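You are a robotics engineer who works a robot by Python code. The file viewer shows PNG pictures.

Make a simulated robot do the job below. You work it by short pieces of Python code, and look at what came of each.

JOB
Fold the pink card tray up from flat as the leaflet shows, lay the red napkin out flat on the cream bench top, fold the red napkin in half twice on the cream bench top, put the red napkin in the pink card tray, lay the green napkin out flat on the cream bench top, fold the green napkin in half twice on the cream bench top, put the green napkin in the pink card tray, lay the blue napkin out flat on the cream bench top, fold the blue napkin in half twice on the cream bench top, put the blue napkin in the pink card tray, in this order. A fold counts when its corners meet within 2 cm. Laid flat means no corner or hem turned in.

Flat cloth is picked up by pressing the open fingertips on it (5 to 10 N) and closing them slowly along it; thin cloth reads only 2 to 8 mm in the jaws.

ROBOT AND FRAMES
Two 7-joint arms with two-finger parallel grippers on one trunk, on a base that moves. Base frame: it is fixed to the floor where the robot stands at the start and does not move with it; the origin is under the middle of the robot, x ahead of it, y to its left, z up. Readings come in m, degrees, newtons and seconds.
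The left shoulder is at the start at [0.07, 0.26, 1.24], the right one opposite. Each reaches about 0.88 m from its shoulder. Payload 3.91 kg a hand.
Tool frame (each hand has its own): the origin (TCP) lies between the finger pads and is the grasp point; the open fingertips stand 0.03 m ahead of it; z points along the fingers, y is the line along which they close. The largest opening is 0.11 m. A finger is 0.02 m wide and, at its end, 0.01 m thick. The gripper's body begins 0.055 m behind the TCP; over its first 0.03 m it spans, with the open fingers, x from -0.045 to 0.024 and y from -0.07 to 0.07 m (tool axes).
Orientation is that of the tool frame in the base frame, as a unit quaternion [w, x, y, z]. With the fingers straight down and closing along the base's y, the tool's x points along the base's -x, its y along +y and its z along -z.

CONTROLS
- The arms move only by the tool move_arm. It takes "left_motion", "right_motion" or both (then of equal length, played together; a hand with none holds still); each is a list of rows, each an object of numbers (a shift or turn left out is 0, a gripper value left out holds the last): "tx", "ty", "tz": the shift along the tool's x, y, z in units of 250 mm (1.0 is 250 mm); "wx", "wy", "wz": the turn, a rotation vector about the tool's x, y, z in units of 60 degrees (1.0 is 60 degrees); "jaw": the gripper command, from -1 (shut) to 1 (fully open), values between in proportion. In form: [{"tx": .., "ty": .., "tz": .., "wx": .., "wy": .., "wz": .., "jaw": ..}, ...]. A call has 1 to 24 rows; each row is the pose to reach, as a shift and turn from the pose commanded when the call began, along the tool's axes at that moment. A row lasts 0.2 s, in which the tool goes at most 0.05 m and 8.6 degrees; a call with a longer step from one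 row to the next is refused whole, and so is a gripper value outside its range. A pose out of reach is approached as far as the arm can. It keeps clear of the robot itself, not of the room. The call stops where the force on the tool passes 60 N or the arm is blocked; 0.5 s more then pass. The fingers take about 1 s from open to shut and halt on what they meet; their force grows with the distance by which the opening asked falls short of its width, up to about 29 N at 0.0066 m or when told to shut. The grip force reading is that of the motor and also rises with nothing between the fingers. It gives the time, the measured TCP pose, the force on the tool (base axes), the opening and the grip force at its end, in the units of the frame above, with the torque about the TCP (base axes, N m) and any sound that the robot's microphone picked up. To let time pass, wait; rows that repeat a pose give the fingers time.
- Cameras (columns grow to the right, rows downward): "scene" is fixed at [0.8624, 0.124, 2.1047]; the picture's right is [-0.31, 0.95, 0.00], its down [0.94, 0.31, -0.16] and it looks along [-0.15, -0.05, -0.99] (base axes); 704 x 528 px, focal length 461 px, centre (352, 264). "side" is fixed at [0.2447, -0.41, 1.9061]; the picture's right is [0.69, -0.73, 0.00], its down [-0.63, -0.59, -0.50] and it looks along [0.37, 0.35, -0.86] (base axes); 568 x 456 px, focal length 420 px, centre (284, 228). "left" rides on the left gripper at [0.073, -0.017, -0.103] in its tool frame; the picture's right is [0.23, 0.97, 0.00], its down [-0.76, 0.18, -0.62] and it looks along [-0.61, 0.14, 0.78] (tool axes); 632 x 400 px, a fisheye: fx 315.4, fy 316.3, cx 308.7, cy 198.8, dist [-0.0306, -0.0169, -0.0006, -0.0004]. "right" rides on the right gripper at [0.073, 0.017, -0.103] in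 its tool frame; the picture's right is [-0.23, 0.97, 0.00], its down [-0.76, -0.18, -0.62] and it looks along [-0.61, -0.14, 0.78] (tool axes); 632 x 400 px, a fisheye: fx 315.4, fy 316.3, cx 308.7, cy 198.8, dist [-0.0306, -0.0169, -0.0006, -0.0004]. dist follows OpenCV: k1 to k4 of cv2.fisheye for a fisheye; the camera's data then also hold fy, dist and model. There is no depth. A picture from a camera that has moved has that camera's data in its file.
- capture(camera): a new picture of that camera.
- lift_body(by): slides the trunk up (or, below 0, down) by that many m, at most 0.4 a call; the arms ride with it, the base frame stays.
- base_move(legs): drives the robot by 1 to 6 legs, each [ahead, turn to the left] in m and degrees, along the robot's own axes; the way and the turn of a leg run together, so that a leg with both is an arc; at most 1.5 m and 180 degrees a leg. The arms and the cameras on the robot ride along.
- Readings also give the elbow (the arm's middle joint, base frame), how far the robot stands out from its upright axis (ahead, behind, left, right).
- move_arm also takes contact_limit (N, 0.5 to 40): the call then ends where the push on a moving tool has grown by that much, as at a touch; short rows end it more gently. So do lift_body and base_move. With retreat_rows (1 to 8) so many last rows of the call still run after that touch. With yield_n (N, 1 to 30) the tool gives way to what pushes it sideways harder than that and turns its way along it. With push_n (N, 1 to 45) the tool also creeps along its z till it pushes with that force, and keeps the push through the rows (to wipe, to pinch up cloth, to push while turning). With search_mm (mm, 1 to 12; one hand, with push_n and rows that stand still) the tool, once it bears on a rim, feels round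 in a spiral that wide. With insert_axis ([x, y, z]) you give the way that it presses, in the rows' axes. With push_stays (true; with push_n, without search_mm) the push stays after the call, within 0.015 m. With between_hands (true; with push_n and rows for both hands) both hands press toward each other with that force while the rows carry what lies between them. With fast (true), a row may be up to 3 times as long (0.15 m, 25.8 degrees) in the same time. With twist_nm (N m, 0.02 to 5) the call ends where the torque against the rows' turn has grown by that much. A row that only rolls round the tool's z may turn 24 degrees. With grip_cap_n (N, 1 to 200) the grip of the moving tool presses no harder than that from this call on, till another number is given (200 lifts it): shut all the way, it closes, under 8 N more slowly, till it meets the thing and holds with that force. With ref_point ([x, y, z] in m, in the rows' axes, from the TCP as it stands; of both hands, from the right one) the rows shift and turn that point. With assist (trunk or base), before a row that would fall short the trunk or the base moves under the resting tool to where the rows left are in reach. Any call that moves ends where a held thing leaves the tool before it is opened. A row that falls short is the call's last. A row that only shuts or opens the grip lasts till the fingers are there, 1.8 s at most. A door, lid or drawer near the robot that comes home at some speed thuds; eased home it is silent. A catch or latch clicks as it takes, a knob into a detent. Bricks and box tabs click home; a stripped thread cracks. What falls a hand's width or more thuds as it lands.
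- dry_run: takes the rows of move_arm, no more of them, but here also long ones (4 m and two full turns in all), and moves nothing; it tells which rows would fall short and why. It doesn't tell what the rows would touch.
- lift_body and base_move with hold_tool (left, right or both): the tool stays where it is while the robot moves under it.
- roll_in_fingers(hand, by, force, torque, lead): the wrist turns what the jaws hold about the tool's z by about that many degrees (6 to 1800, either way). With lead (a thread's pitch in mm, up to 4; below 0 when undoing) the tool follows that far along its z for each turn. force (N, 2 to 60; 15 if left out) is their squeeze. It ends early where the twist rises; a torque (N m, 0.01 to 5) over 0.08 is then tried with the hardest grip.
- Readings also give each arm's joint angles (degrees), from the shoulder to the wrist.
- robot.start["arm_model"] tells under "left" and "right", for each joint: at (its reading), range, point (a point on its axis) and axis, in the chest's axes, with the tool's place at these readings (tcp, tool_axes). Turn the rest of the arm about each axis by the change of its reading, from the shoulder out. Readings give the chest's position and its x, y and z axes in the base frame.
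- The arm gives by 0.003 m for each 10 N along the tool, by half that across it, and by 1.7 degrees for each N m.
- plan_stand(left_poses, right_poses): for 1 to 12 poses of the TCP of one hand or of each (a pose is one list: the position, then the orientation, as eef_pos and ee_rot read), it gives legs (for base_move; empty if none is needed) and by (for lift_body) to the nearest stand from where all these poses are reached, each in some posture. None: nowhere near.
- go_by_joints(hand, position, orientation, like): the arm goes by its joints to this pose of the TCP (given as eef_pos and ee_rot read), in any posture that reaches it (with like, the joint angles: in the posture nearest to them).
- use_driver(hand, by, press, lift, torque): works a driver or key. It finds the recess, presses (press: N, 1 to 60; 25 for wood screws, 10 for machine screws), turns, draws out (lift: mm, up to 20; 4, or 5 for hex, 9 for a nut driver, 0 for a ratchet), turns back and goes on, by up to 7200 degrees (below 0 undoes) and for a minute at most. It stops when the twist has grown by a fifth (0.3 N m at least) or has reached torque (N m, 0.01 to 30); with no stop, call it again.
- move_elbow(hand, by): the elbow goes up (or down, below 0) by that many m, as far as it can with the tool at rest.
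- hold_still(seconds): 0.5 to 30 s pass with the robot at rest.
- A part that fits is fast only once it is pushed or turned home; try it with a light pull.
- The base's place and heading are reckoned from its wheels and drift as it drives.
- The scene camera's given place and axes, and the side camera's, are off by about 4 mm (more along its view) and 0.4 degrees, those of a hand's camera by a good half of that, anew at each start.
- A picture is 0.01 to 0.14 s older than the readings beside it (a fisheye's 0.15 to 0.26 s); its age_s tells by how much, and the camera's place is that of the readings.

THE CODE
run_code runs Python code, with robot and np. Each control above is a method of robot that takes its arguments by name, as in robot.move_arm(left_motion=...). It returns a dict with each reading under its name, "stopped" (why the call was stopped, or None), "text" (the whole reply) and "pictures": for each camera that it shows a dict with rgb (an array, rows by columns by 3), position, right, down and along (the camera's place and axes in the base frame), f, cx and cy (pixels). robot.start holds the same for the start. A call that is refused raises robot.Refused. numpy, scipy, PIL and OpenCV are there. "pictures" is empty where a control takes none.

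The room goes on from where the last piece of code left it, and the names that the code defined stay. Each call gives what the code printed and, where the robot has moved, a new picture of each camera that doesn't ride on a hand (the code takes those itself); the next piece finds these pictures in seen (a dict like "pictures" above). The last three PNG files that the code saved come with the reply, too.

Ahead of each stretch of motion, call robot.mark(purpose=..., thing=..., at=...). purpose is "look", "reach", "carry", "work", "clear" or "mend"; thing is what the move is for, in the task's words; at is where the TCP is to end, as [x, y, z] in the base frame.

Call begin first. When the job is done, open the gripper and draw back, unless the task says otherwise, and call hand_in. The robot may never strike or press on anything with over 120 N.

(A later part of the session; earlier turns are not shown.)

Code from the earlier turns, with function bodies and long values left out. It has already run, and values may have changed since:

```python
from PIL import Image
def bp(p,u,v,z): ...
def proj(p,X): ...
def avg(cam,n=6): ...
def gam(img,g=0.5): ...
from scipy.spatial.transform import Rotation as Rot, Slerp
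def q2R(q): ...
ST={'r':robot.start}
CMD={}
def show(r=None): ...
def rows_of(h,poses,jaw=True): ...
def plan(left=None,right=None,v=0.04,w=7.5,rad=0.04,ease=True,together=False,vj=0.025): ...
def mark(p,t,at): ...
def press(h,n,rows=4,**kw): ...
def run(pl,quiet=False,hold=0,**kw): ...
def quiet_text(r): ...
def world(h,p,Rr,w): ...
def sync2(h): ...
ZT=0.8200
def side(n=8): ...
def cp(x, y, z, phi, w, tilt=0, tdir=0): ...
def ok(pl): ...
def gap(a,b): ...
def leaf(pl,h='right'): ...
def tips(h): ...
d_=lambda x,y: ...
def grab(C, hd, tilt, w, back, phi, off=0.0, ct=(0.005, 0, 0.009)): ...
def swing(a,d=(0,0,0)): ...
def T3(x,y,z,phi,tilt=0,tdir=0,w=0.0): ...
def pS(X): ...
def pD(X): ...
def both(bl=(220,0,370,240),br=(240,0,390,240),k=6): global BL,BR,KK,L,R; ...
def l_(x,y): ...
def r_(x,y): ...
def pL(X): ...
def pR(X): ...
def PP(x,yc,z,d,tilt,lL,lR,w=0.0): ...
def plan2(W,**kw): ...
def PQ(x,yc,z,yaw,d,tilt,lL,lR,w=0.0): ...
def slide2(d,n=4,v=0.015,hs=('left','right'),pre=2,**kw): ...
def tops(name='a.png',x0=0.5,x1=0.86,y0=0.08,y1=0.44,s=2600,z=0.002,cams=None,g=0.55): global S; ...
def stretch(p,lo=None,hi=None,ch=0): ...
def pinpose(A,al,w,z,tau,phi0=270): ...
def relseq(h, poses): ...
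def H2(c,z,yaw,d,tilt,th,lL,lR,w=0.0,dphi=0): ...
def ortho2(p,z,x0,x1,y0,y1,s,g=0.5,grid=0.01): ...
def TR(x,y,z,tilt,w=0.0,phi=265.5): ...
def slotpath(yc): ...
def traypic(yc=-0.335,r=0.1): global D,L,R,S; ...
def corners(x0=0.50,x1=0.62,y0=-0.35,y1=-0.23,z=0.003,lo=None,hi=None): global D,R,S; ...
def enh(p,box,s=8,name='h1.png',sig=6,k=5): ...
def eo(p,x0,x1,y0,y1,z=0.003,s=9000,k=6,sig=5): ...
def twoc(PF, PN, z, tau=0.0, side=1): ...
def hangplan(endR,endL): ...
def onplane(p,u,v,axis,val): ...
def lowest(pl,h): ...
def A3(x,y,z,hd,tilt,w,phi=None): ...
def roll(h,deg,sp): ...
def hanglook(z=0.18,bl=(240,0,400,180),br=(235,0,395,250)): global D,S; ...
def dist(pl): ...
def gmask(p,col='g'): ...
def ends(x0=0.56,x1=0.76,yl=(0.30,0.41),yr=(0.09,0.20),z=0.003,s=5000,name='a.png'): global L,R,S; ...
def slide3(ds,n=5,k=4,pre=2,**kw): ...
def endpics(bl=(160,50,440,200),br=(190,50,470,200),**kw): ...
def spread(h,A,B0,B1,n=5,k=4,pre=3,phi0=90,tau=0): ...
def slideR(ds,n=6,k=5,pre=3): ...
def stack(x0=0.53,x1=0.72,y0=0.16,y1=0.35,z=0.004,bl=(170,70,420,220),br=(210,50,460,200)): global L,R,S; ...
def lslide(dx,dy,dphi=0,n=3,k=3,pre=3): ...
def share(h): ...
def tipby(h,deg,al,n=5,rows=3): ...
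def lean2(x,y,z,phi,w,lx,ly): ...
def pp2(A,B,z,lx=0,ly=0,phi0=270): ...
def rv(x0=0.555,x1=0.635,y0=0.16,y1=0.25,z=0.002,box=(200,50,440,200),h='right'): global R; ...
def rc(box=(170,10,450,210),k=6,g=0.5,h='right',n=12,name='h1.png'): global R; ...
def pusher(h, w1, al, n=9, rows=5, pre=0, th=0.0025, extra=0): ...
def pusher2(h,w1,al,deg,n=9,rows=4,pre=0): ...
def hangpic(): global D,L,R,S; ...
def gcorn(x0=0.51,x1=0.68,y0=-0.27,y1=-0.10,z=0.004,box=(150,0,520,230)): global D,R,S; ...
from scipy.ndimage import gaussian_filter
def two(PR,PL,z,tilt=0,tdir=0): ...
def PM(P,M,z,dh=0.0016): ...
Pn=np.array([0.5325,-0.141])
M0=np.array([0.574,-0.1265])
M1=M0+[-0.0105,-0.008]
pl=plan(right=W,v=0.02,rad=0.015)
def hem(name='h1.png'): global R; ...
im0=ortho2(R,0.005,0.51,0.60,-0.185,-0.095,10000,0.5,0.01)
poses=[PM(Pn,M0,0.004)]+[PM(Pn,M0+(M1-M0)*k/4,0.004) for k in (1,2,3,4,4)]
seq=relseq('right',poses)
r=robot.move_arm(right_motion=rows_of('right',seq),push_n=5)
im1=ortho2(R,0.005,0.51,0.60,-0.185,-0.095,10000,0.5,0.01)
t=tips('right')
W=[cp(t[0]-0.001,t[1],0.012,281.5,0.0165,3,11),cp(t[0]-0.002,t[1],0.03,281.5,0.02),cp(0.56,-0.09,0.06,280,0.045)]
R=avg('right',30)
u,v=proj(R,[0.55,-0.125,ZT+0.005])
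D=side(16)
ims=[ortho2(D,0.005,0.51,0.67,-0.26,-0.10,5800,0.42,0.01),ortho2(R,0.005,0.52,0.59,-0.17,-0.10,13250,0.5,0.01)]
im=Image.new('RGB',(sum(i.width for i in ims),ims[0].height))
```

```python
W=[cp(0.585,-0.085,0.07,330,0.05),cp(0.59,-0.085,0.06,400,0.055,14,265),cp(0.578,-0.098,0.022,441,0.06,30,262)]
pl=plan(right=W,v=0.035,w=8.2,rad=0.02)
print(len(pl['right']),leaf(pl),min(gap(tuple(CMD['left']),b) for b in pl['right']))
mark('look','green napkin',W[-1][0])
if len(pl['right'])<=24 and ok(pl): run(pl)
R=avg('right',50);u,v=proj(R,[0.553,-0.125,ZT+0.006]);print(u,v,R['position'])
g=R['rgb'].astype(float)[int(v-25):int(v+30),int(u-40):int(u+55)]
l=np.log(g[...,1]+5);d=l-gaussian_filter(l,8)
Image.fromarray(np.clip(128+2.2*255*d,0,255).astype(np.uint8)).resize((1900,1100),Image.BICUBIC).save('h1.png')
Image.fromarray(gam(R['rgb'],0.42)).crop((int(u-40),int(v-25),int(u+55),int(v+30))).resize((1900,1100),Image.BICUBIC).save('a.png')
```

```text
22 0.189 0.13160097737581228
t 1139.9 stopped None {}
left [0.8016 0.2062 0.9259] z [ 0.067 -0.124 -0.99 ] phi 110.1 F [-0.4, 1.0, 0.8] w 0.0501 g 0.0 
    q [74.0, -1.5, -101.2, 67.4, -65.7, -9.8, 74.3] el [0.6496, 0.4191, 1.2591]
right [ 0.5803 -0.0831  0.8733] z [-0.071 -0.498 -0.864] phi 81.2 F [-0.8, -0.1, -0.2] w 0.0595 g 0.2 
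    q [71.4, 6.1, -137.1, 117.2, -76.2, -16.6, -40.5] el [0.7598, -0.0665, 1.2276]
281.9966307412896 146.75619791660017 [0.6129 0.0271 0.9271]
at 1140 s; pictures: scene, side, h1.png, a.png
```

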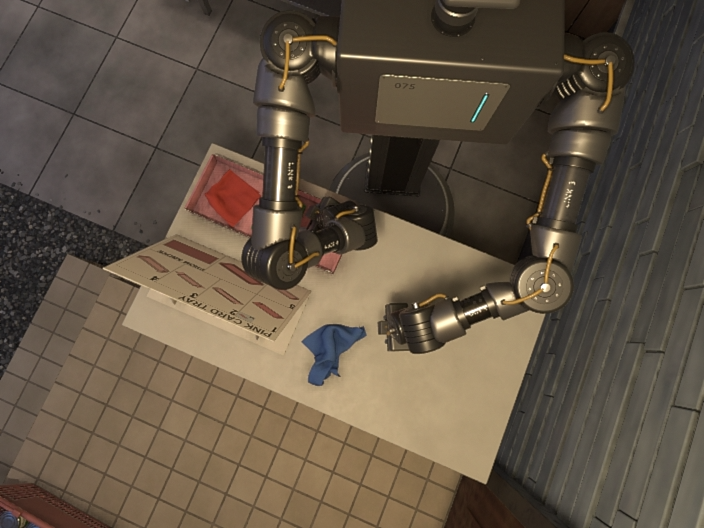

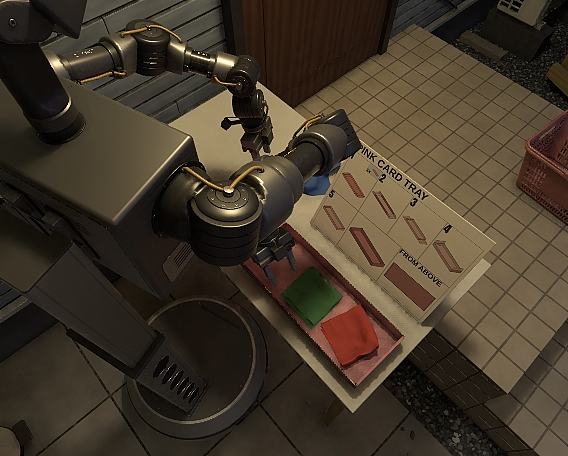

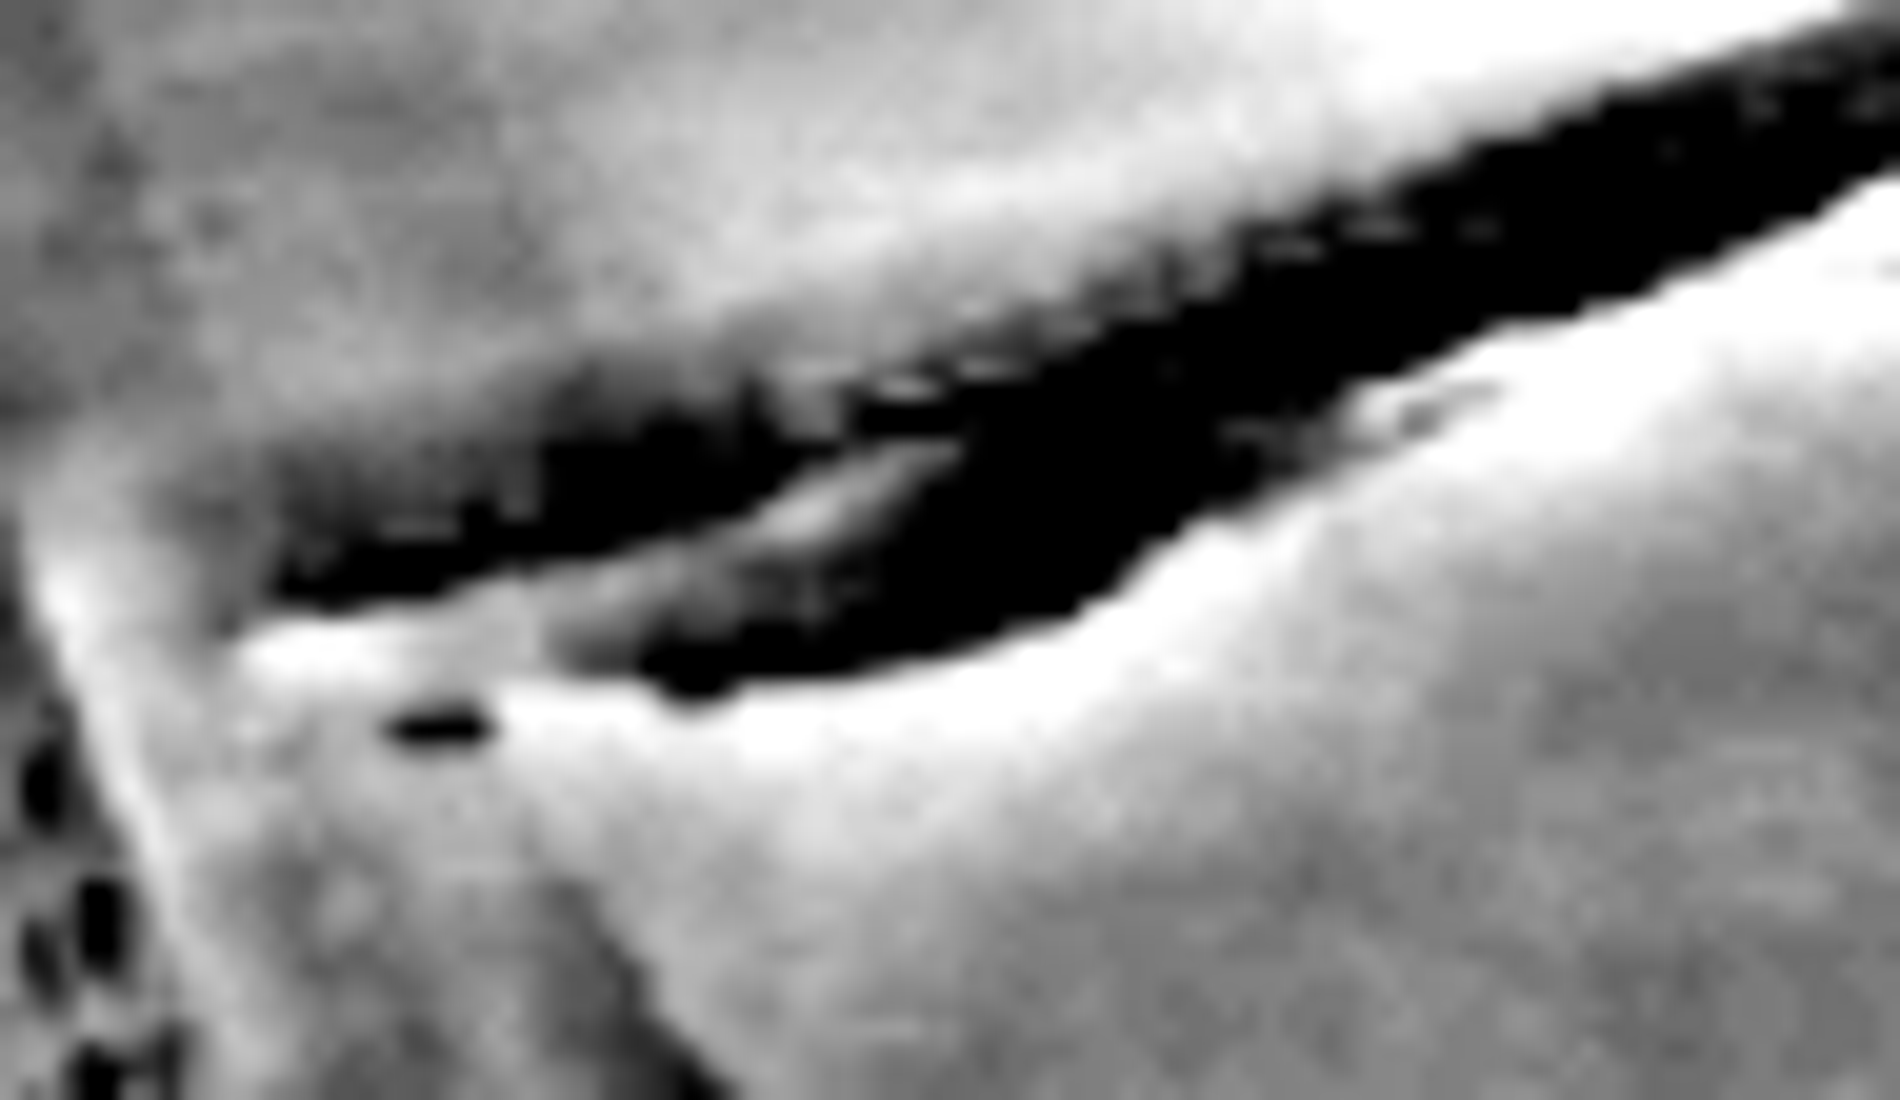

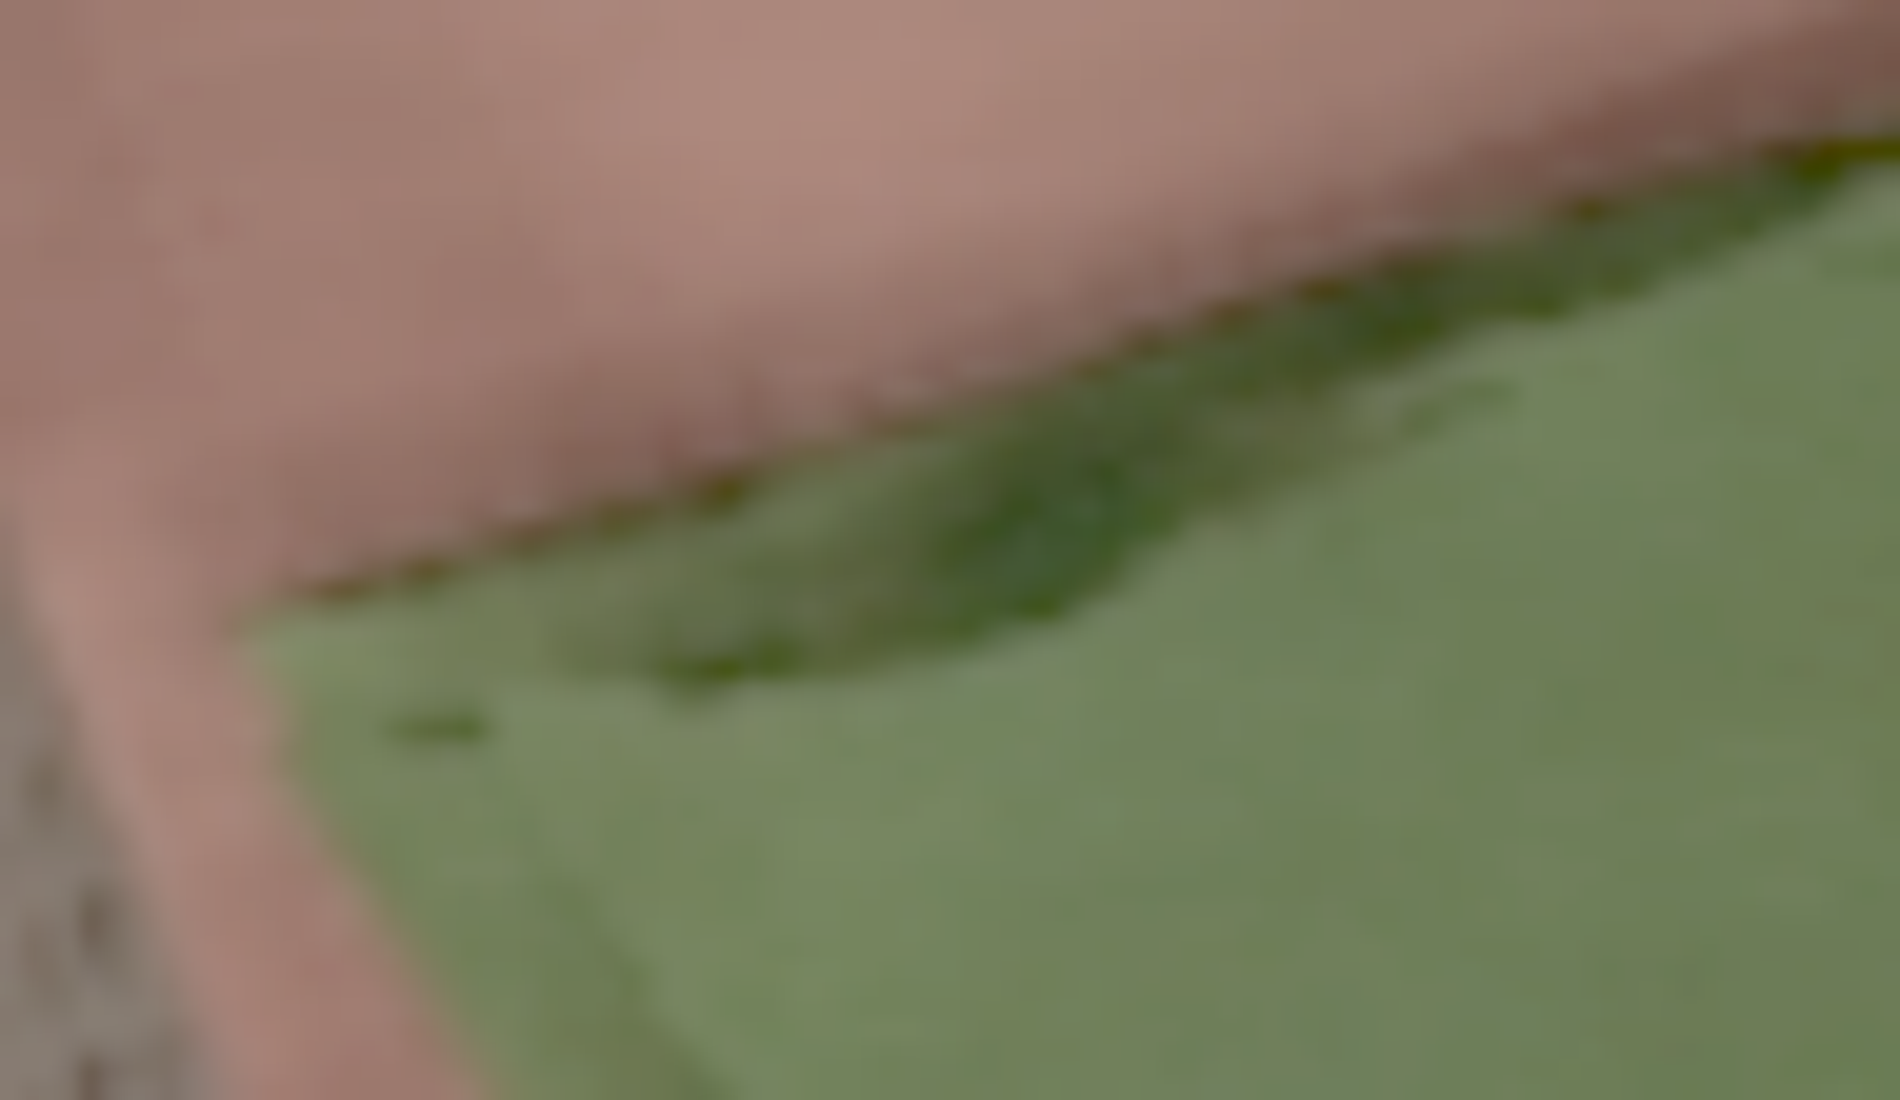

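```python
R=avg('right',120)
g=R['rgb'].astype(float)[int(v-20):int(v+18),int(u-25):int(u+45)]
Y=g@[0.299,0.587,0.114];print(Y.min(),np.percentile(Y,[5,20,50,80]),R['rgb'].dtype)
lo,hi=np.percentile(Y,0.5),np.percentile(Y,55)
Image.fromarray(np.clip((Y-lo)/(hi-lo)*255,0,255).astype(np.uint8)).resize((70*27,38*27),Image.LANCZOS).save('h1.png')
for nm,(a,b),z in (('tip4',(235,625),0.0035),('dark',(1050,530),0.0035),('dark',(1050,530),0.008),('light',(1280,440),0.006),('apex',(900,670),0.012)):
    print(nm,np.round(bp(R,int(u-40)+a/20-0.5,int(v-25)+b/20-0.5,ZT+z),4))
Image.fromarray(gam(R['rgb'],0.45)).crop((220,70,470,230)).resize((1750,1120),Image.LANCZOS).save('a.png')
```

```text
9.55 [15.5938 27.3004 42.035  50.9896] uint8
tip4 [ 0.5331 -0.1238  0.8235]
dark [ 0.5573 -0.1327  0.8235]
dark [ 0.5597 -0.1258  0.828 ]
light [ 0.5666 -0.1278  0.826 ]
apex [ 0.555  -0.1245  0.832 ]
at 1140 s; pictures: h1.png, a.png
```

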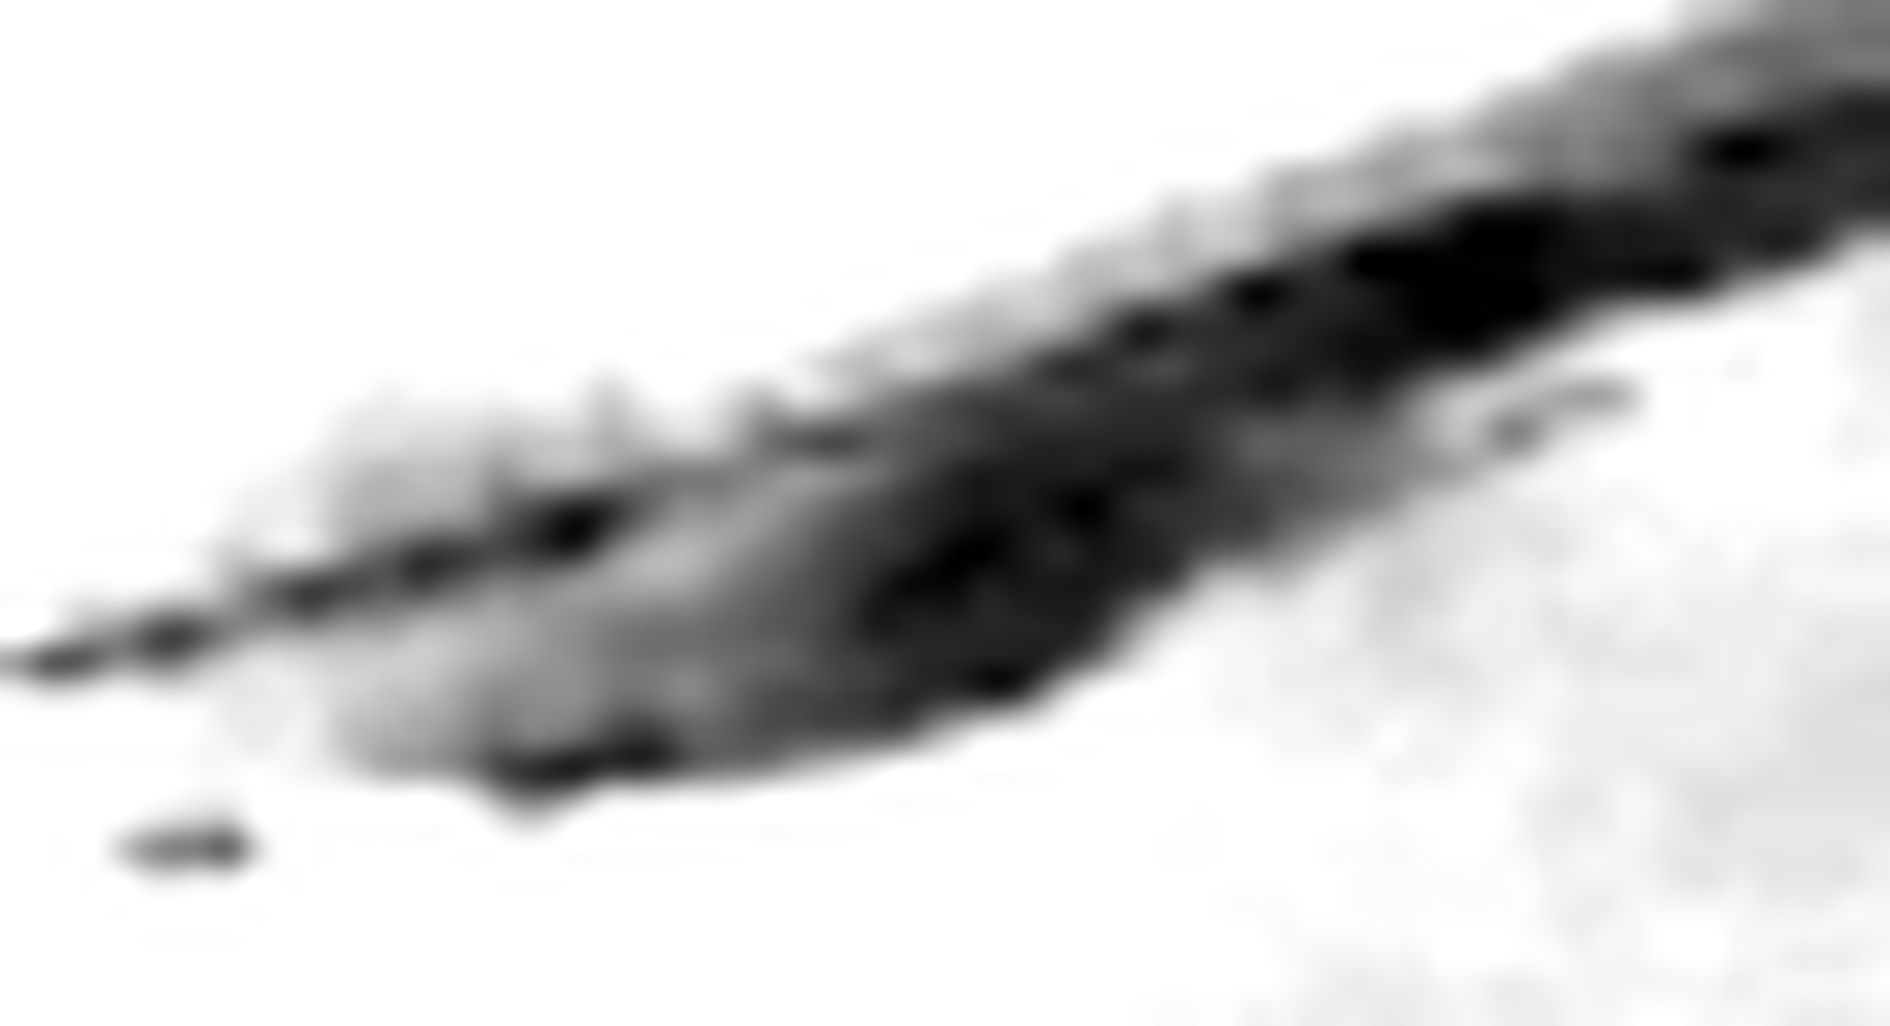

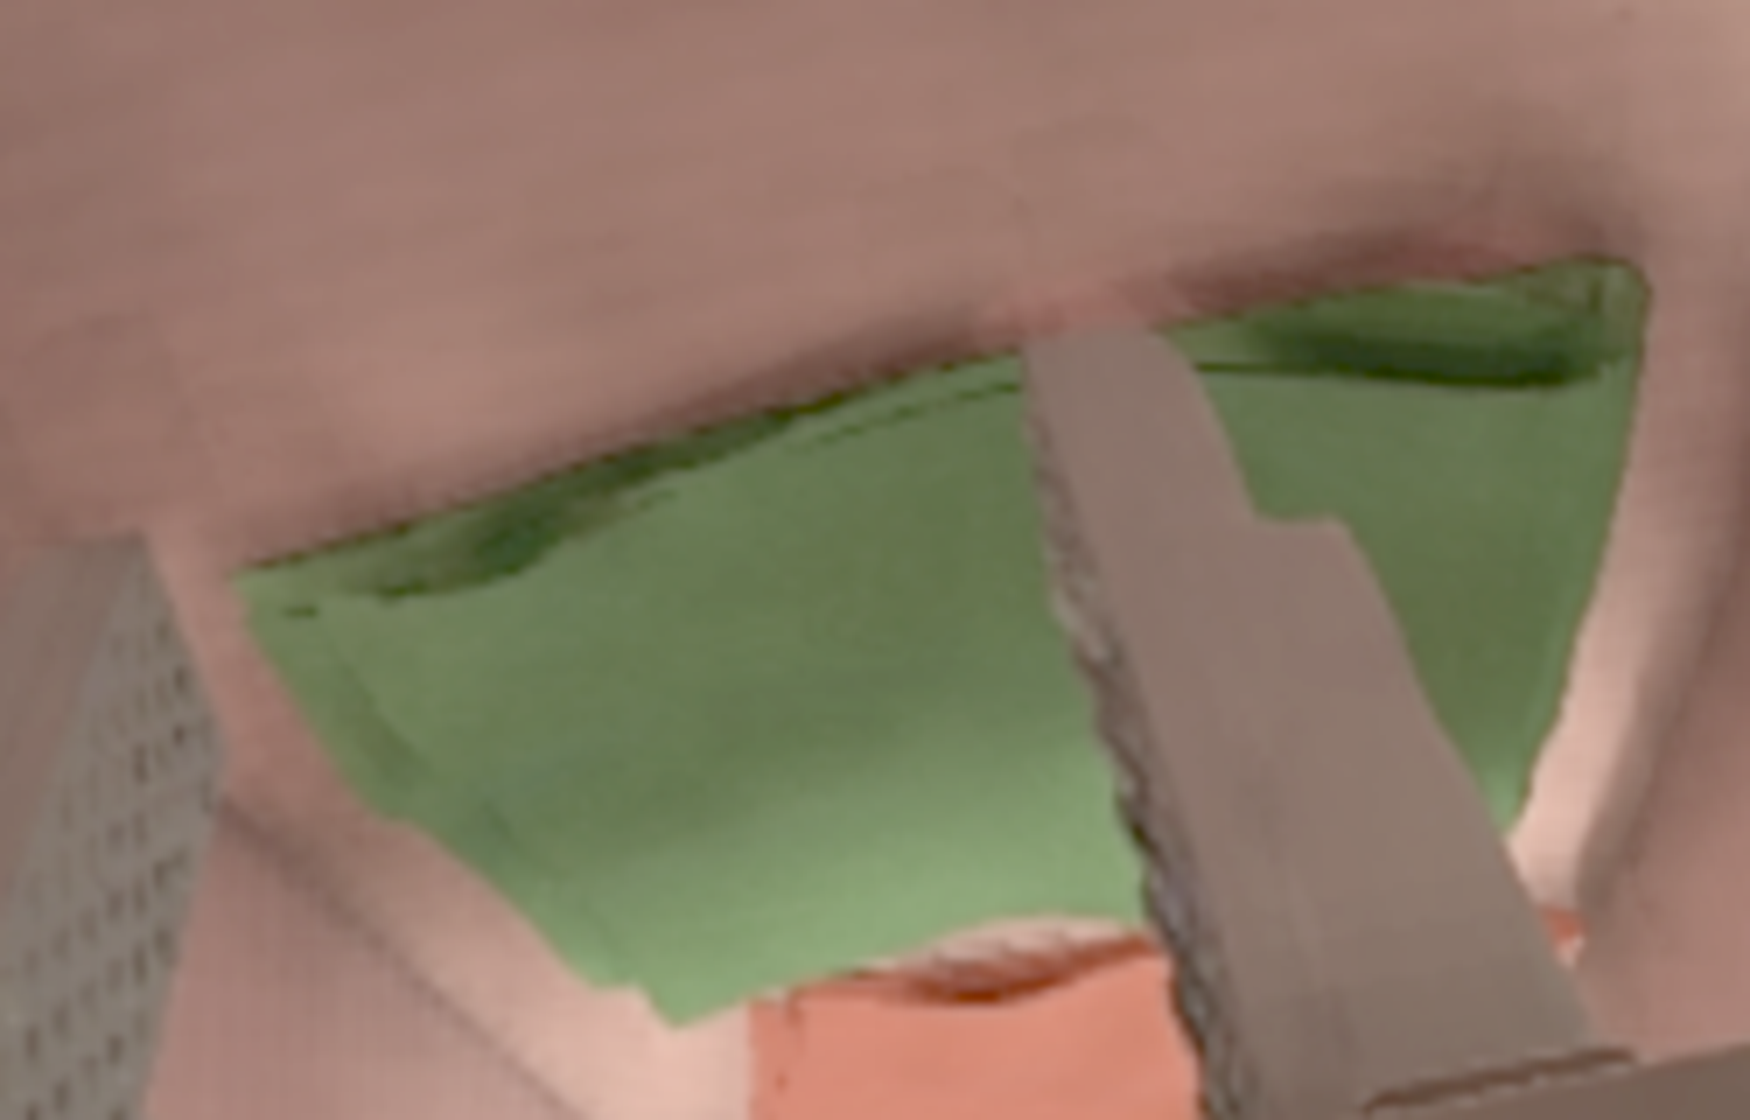

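```python
r=ST['r'];Rr=q2R(r['right_ee_rot']);p=np.array(r['right_eef_pos']);w=r['right_width']
for sg in (-1,1):
    X=p+Rr.apply([0.010,sg*(w/2+0.0025),0.03]);print(X,proj(R,X))
ortho2(R,0.003,0.525,0.665,-0.145,-0.11,9000,0.45,0.005).rotate(-90,expand=True).save('a.png')
Image.fromarray(gam(R['rgb'],0.45)).crop((225,105,385,175)).resize((1920,840),Image.BICUBIC).save('h1.png')
```

```text
[ 0.5476 -0.0847  0.8422] [240.7019 141.0358]
[ 0.6114 -0.0944  0.8425] [373.1747 113.077 ]
at 1140 s; pictures: a.png, h1.png
```

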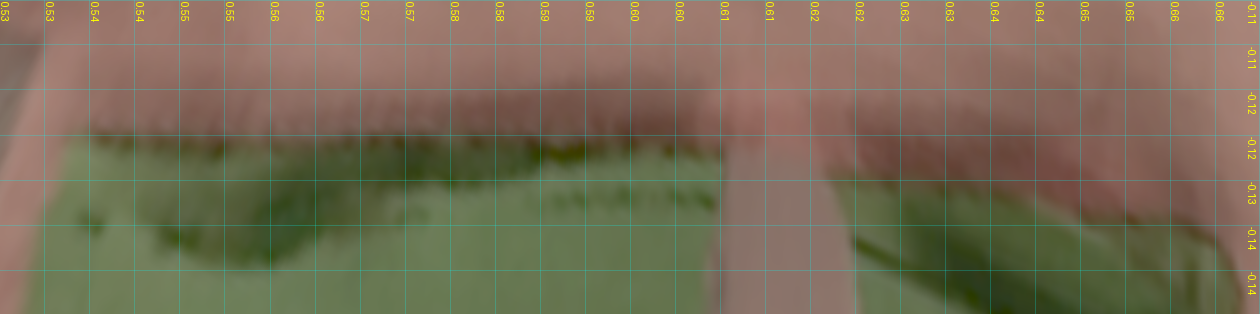

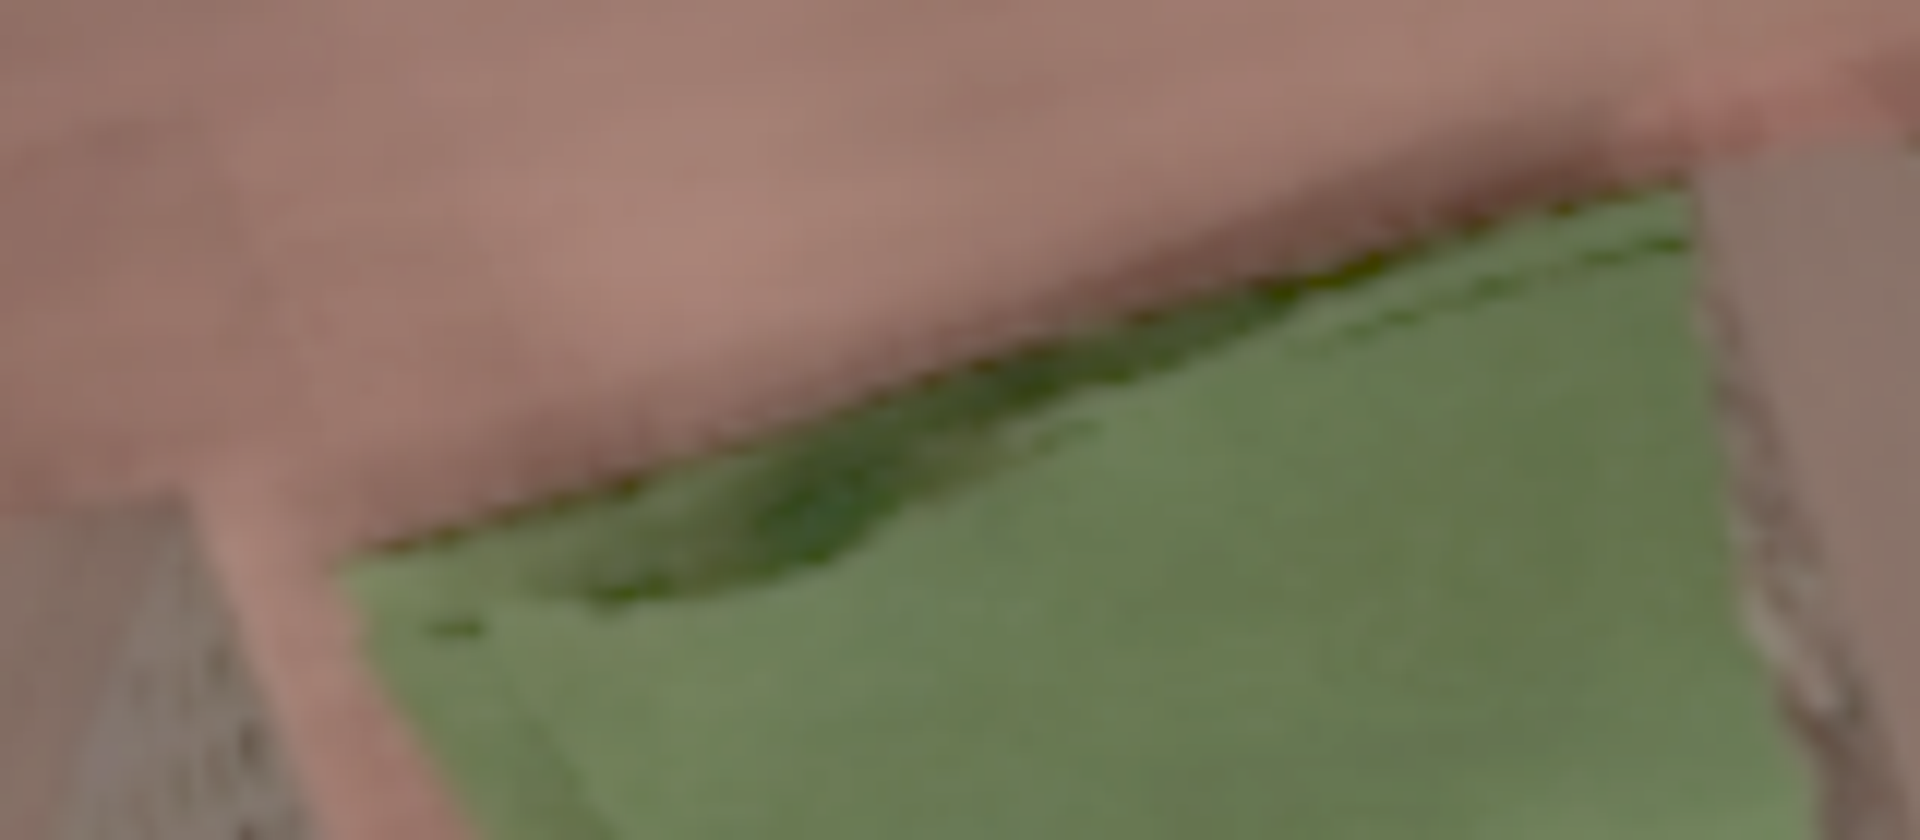

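```python
def cor(p):
    q=dict(p);q['cx']=p['cx']-3.4;q['cy']=p['cy']+5.1;return q
Rc=cor(R)
f=lambda a,b,z:np.round(bp(Rc,225+a/12-0.5,105+b/12-0.5,z),4)
print('tip4',f(335,565,0.8225),'hem4',f(630,485,0.8225),f(1000,360,0.8225),f(1270,290,0.8225))
print('strip',[f(a,b,0.8232) for a,b in ((1480,228),(1570,210),(1660,190))])
print('hem1',[f(a,b,0.8246) for a,b in ((1400,322),(1490,288),(1580,262),(1670,243))])
print('ply2 hem',f(455,628,0.8245),'ply1 tip',f(490,605,0.826))
def CC(P,M,lam=32):
    P=np.array(P,float);M=np.array(M,float);y=M-P;g=np.linalg.norm(y);y/=g
    n=np.cross([0,0,1],y);n/=np.linalg.norm(n);up=np.cross(y,n);l=np.radians(lam)
    z=-np.cos(l)*up-np.sin(l)*n;x=np.cross(y,z)
    return ((P+M)/2-0.010*x-0.030*z,Rot.from_matrix(np.c_[x,y,z]),g-0.0017)
for lam in (30,35,40):
    q=CC([0.545,-0.122,0.8238],[0.592,-0.1175,0.8234],lam);Wd=world('right',*q);m=(Wd[:,1]>0.0)&(Wd[:,1]<0.05);m2=Wd[:,0]<0.522
    print(lam,Wd[m,2].min()-ZT,Wd[m2,2].min()-ZT)
```

```text
tip4 [ 0.5372 -0.121   0.8225] hem4 [ 0.5534 -0.1224  0.8225] [ 0.5736 -0.1216  0.8225] [ 0.5873 -0.1225  0.8225]
strip [array([ 0.5981, -0.1214,  0.8232]), array([ 0.6024, -0.1219,  0.8232]), array([ 0.6068, -0.1223,  0.8232])]
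hem1 [array([ 0.5928, -0.1252,  0.8246]), array([ 0.5975, -0.1245,  0.8246]), array([ 0.6021, -0.1244,  0.8246]), array([ 0.6065, -0.1248,  0.8246])]
ply2 hem [ 0.541  -0.1271  0.8245] ply1 tip [ 0.5446 -0.1238  0.826 ]
30 0.06643938407278982 0.03661901900789377
35 0.054467266754292476 0.03444985672493672
40 0.042105633285943855 0.032048794149001636
at 1140 s; pictures: none, as the robot has not moved
```

```python
Pp=np.array([0.546,-0.129,0.8241]);Mm=np.array([0.591,-0.1228,0.8234]);up=np.array([0,0,1.]);lam=35
W=[CC(Pp+up*0.016+[0,0.012,0],Mm+up*0.016+[0.003,0.008,0],34),CC(Pp+up*0.006,Mm+up*0.006,lam)]
pl=plan(right=W,v=0.012,w=5,rad=0.006)
mark('mend','green napkin',CC(Pp,Mm,lam)[0])
if ok(pl): run(pl,hold=1)
def corn():
    r=ST['r'];Rr=q2R(r['right_ee_rot']);p=np.array(r['right_eef_pos']);w=r['right_width']
    return [p+Rr.apply([0.010,sg*(w/2+0.00085),0.03]) for sg in (-1,1)]
def sidepic(n=30,name='h1.png',box=(205,95,395,185),k=10):
    global R
    R=avg('right',n);b=Image.fromarray(gam(R['rgb'],0.42)).crop(box);b.resize((b.width*k,b.height*k),Image.BICUBIC).save(name)
    c=corn();print('corners',np.round(c,4),[np.round((proj(cor(R),x)+0.5-np.array(box[:2]))*k) for x in c])
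sidepic();print([np.round((proj(cor(R),x)+0.5-np.array([205,95]))*10) for x in (Pp,Mm)])
```

```text
t 1142.0 stopped None {}
left [0.8016 0.2059 0.9259] z [ 0.067 -0.124 -0.99 ] phi 110.1 F [0.1, -0.6, 0.0] w 0.0501 g 0.0 
    q [73.9, -1.6, -101.3, 67.2, -65.5, -9.8, 74.1] el [0.6496, 0.4191, 1.2591]
right [ 0.5669 -0.1163  0.8613] z [ 0.064 -0.568 -0.821] phi 98.7 F [0.8, 0.0, -0.5] w 0.0435 g 0.1 
    q [67.3, 0.0, -145.8, 117.7, -79.1, -22.2, -44.8] el [0.7381, -0.0378, 1.2001]
corners [[ 0.5452 -0.1284  0.8314]
 [ 0.59   -0.1221  0.8305]] [array([497., 514.]), array([1435.,  316.])]
[array([509., 388.]), array([1429.,  194.])]
at 1142 s; pictures: scene, side, h1.png
```

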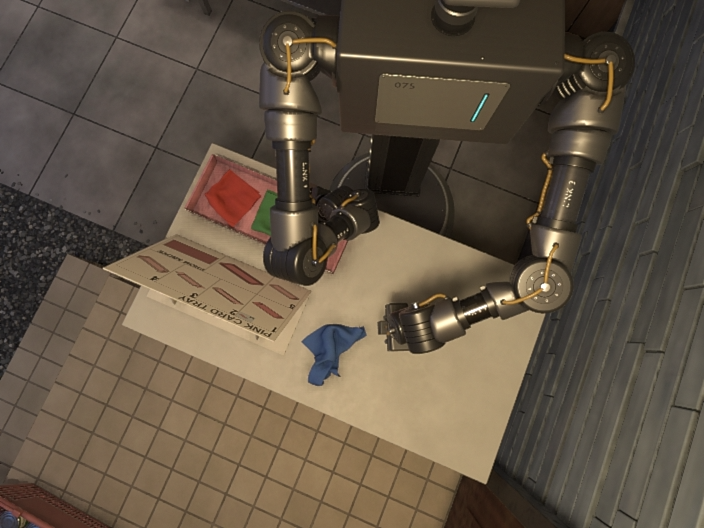

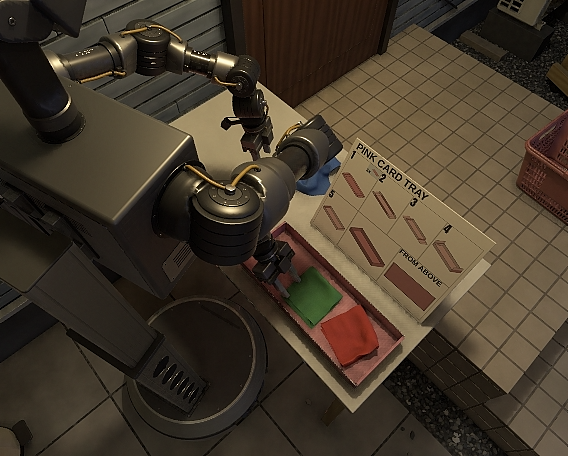

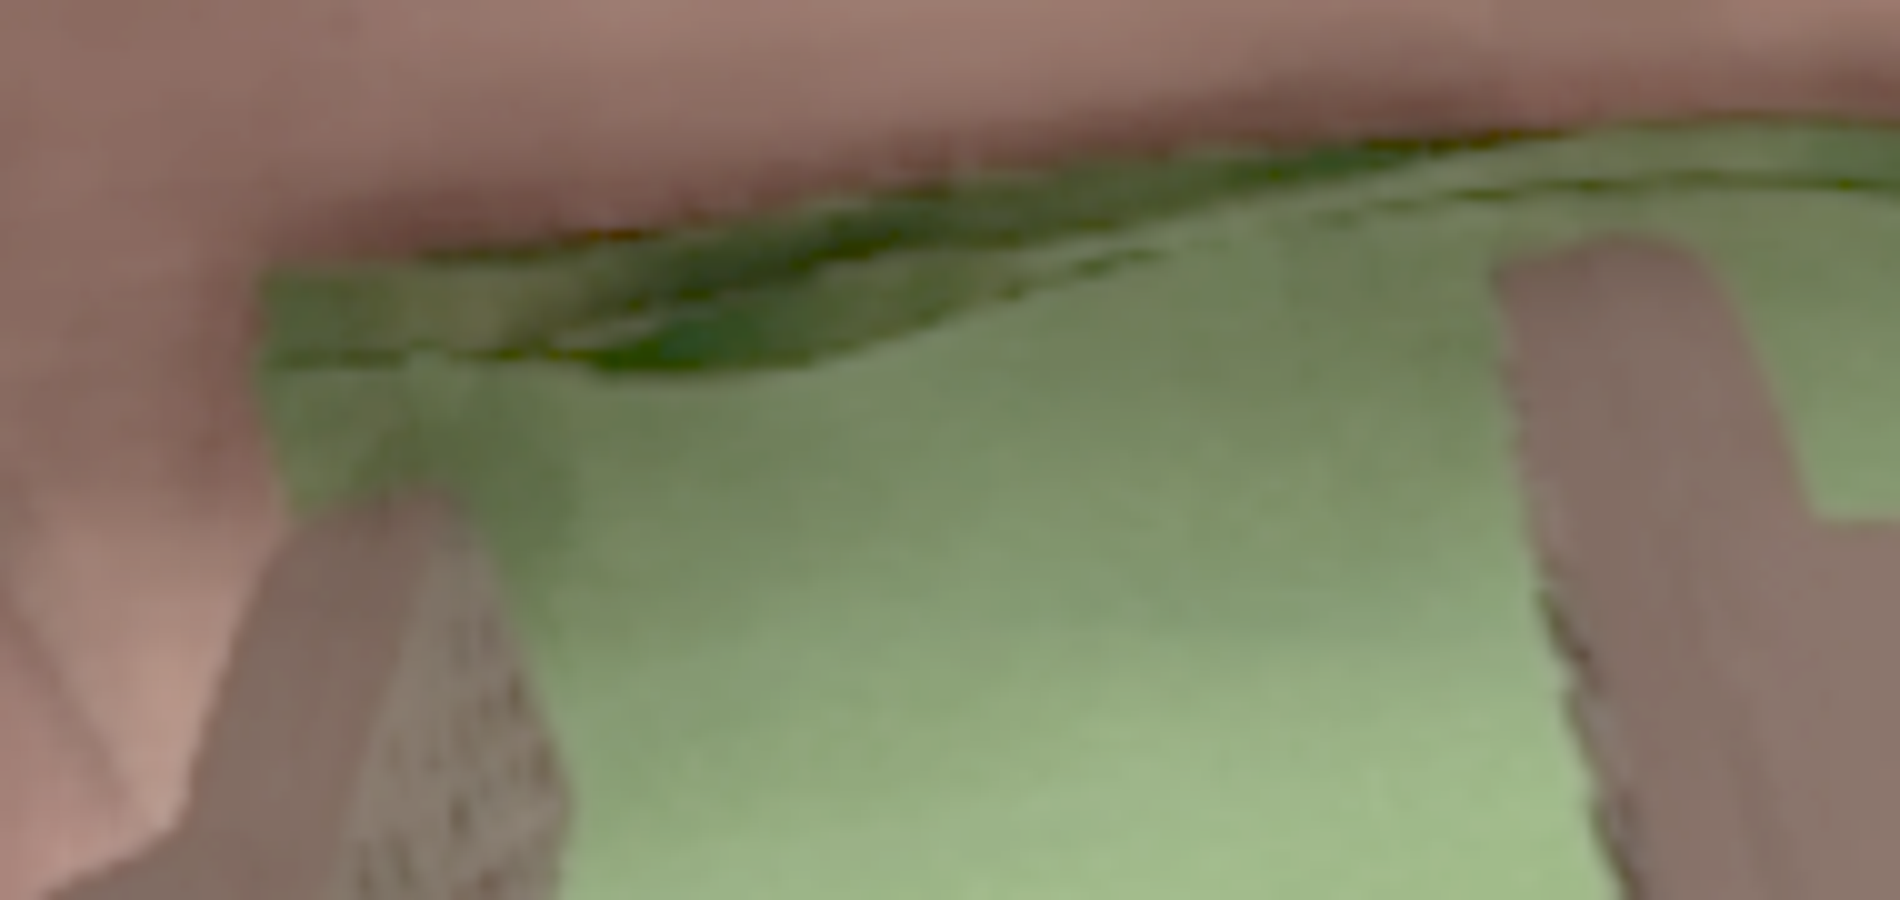

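```python
R=avg('right',150)
box=(222,105,332,145)
b=Image.fromarray(gam(R['rgb'],0.42)).crop(box).resize((110*17,40*17),Image.LANCZOS)
g=R['rgb'].astype(float)[box[1]:box[3],box[0]:box[2]];Y=np.log(g@[0.299,0.587,0.114]+3)
lo,hi=np.percentile(Y,0.3),np.percentile(Y,75)
c=Image.fromarray(np.clip((Y-lo)/(hi-lo)*255,0,255).astype(np.uint8)).resize((110*17,40*17),Image.LANCZOS).convert('RGB')
im=Image.new('RGB',(b.width,b.height*2));im.paste(b,(0,0));im.paste(c,(0,b.height));im.save('h1.png')
box=(340,85,500,150)
Image.fromarray(gam(R['rgb'],0.42)).crop(box).resize((160*12,65*12),Image.LANCZOS).save('a.png')
```

```text
at 1142 s; pictures: h1.png, a.png
```

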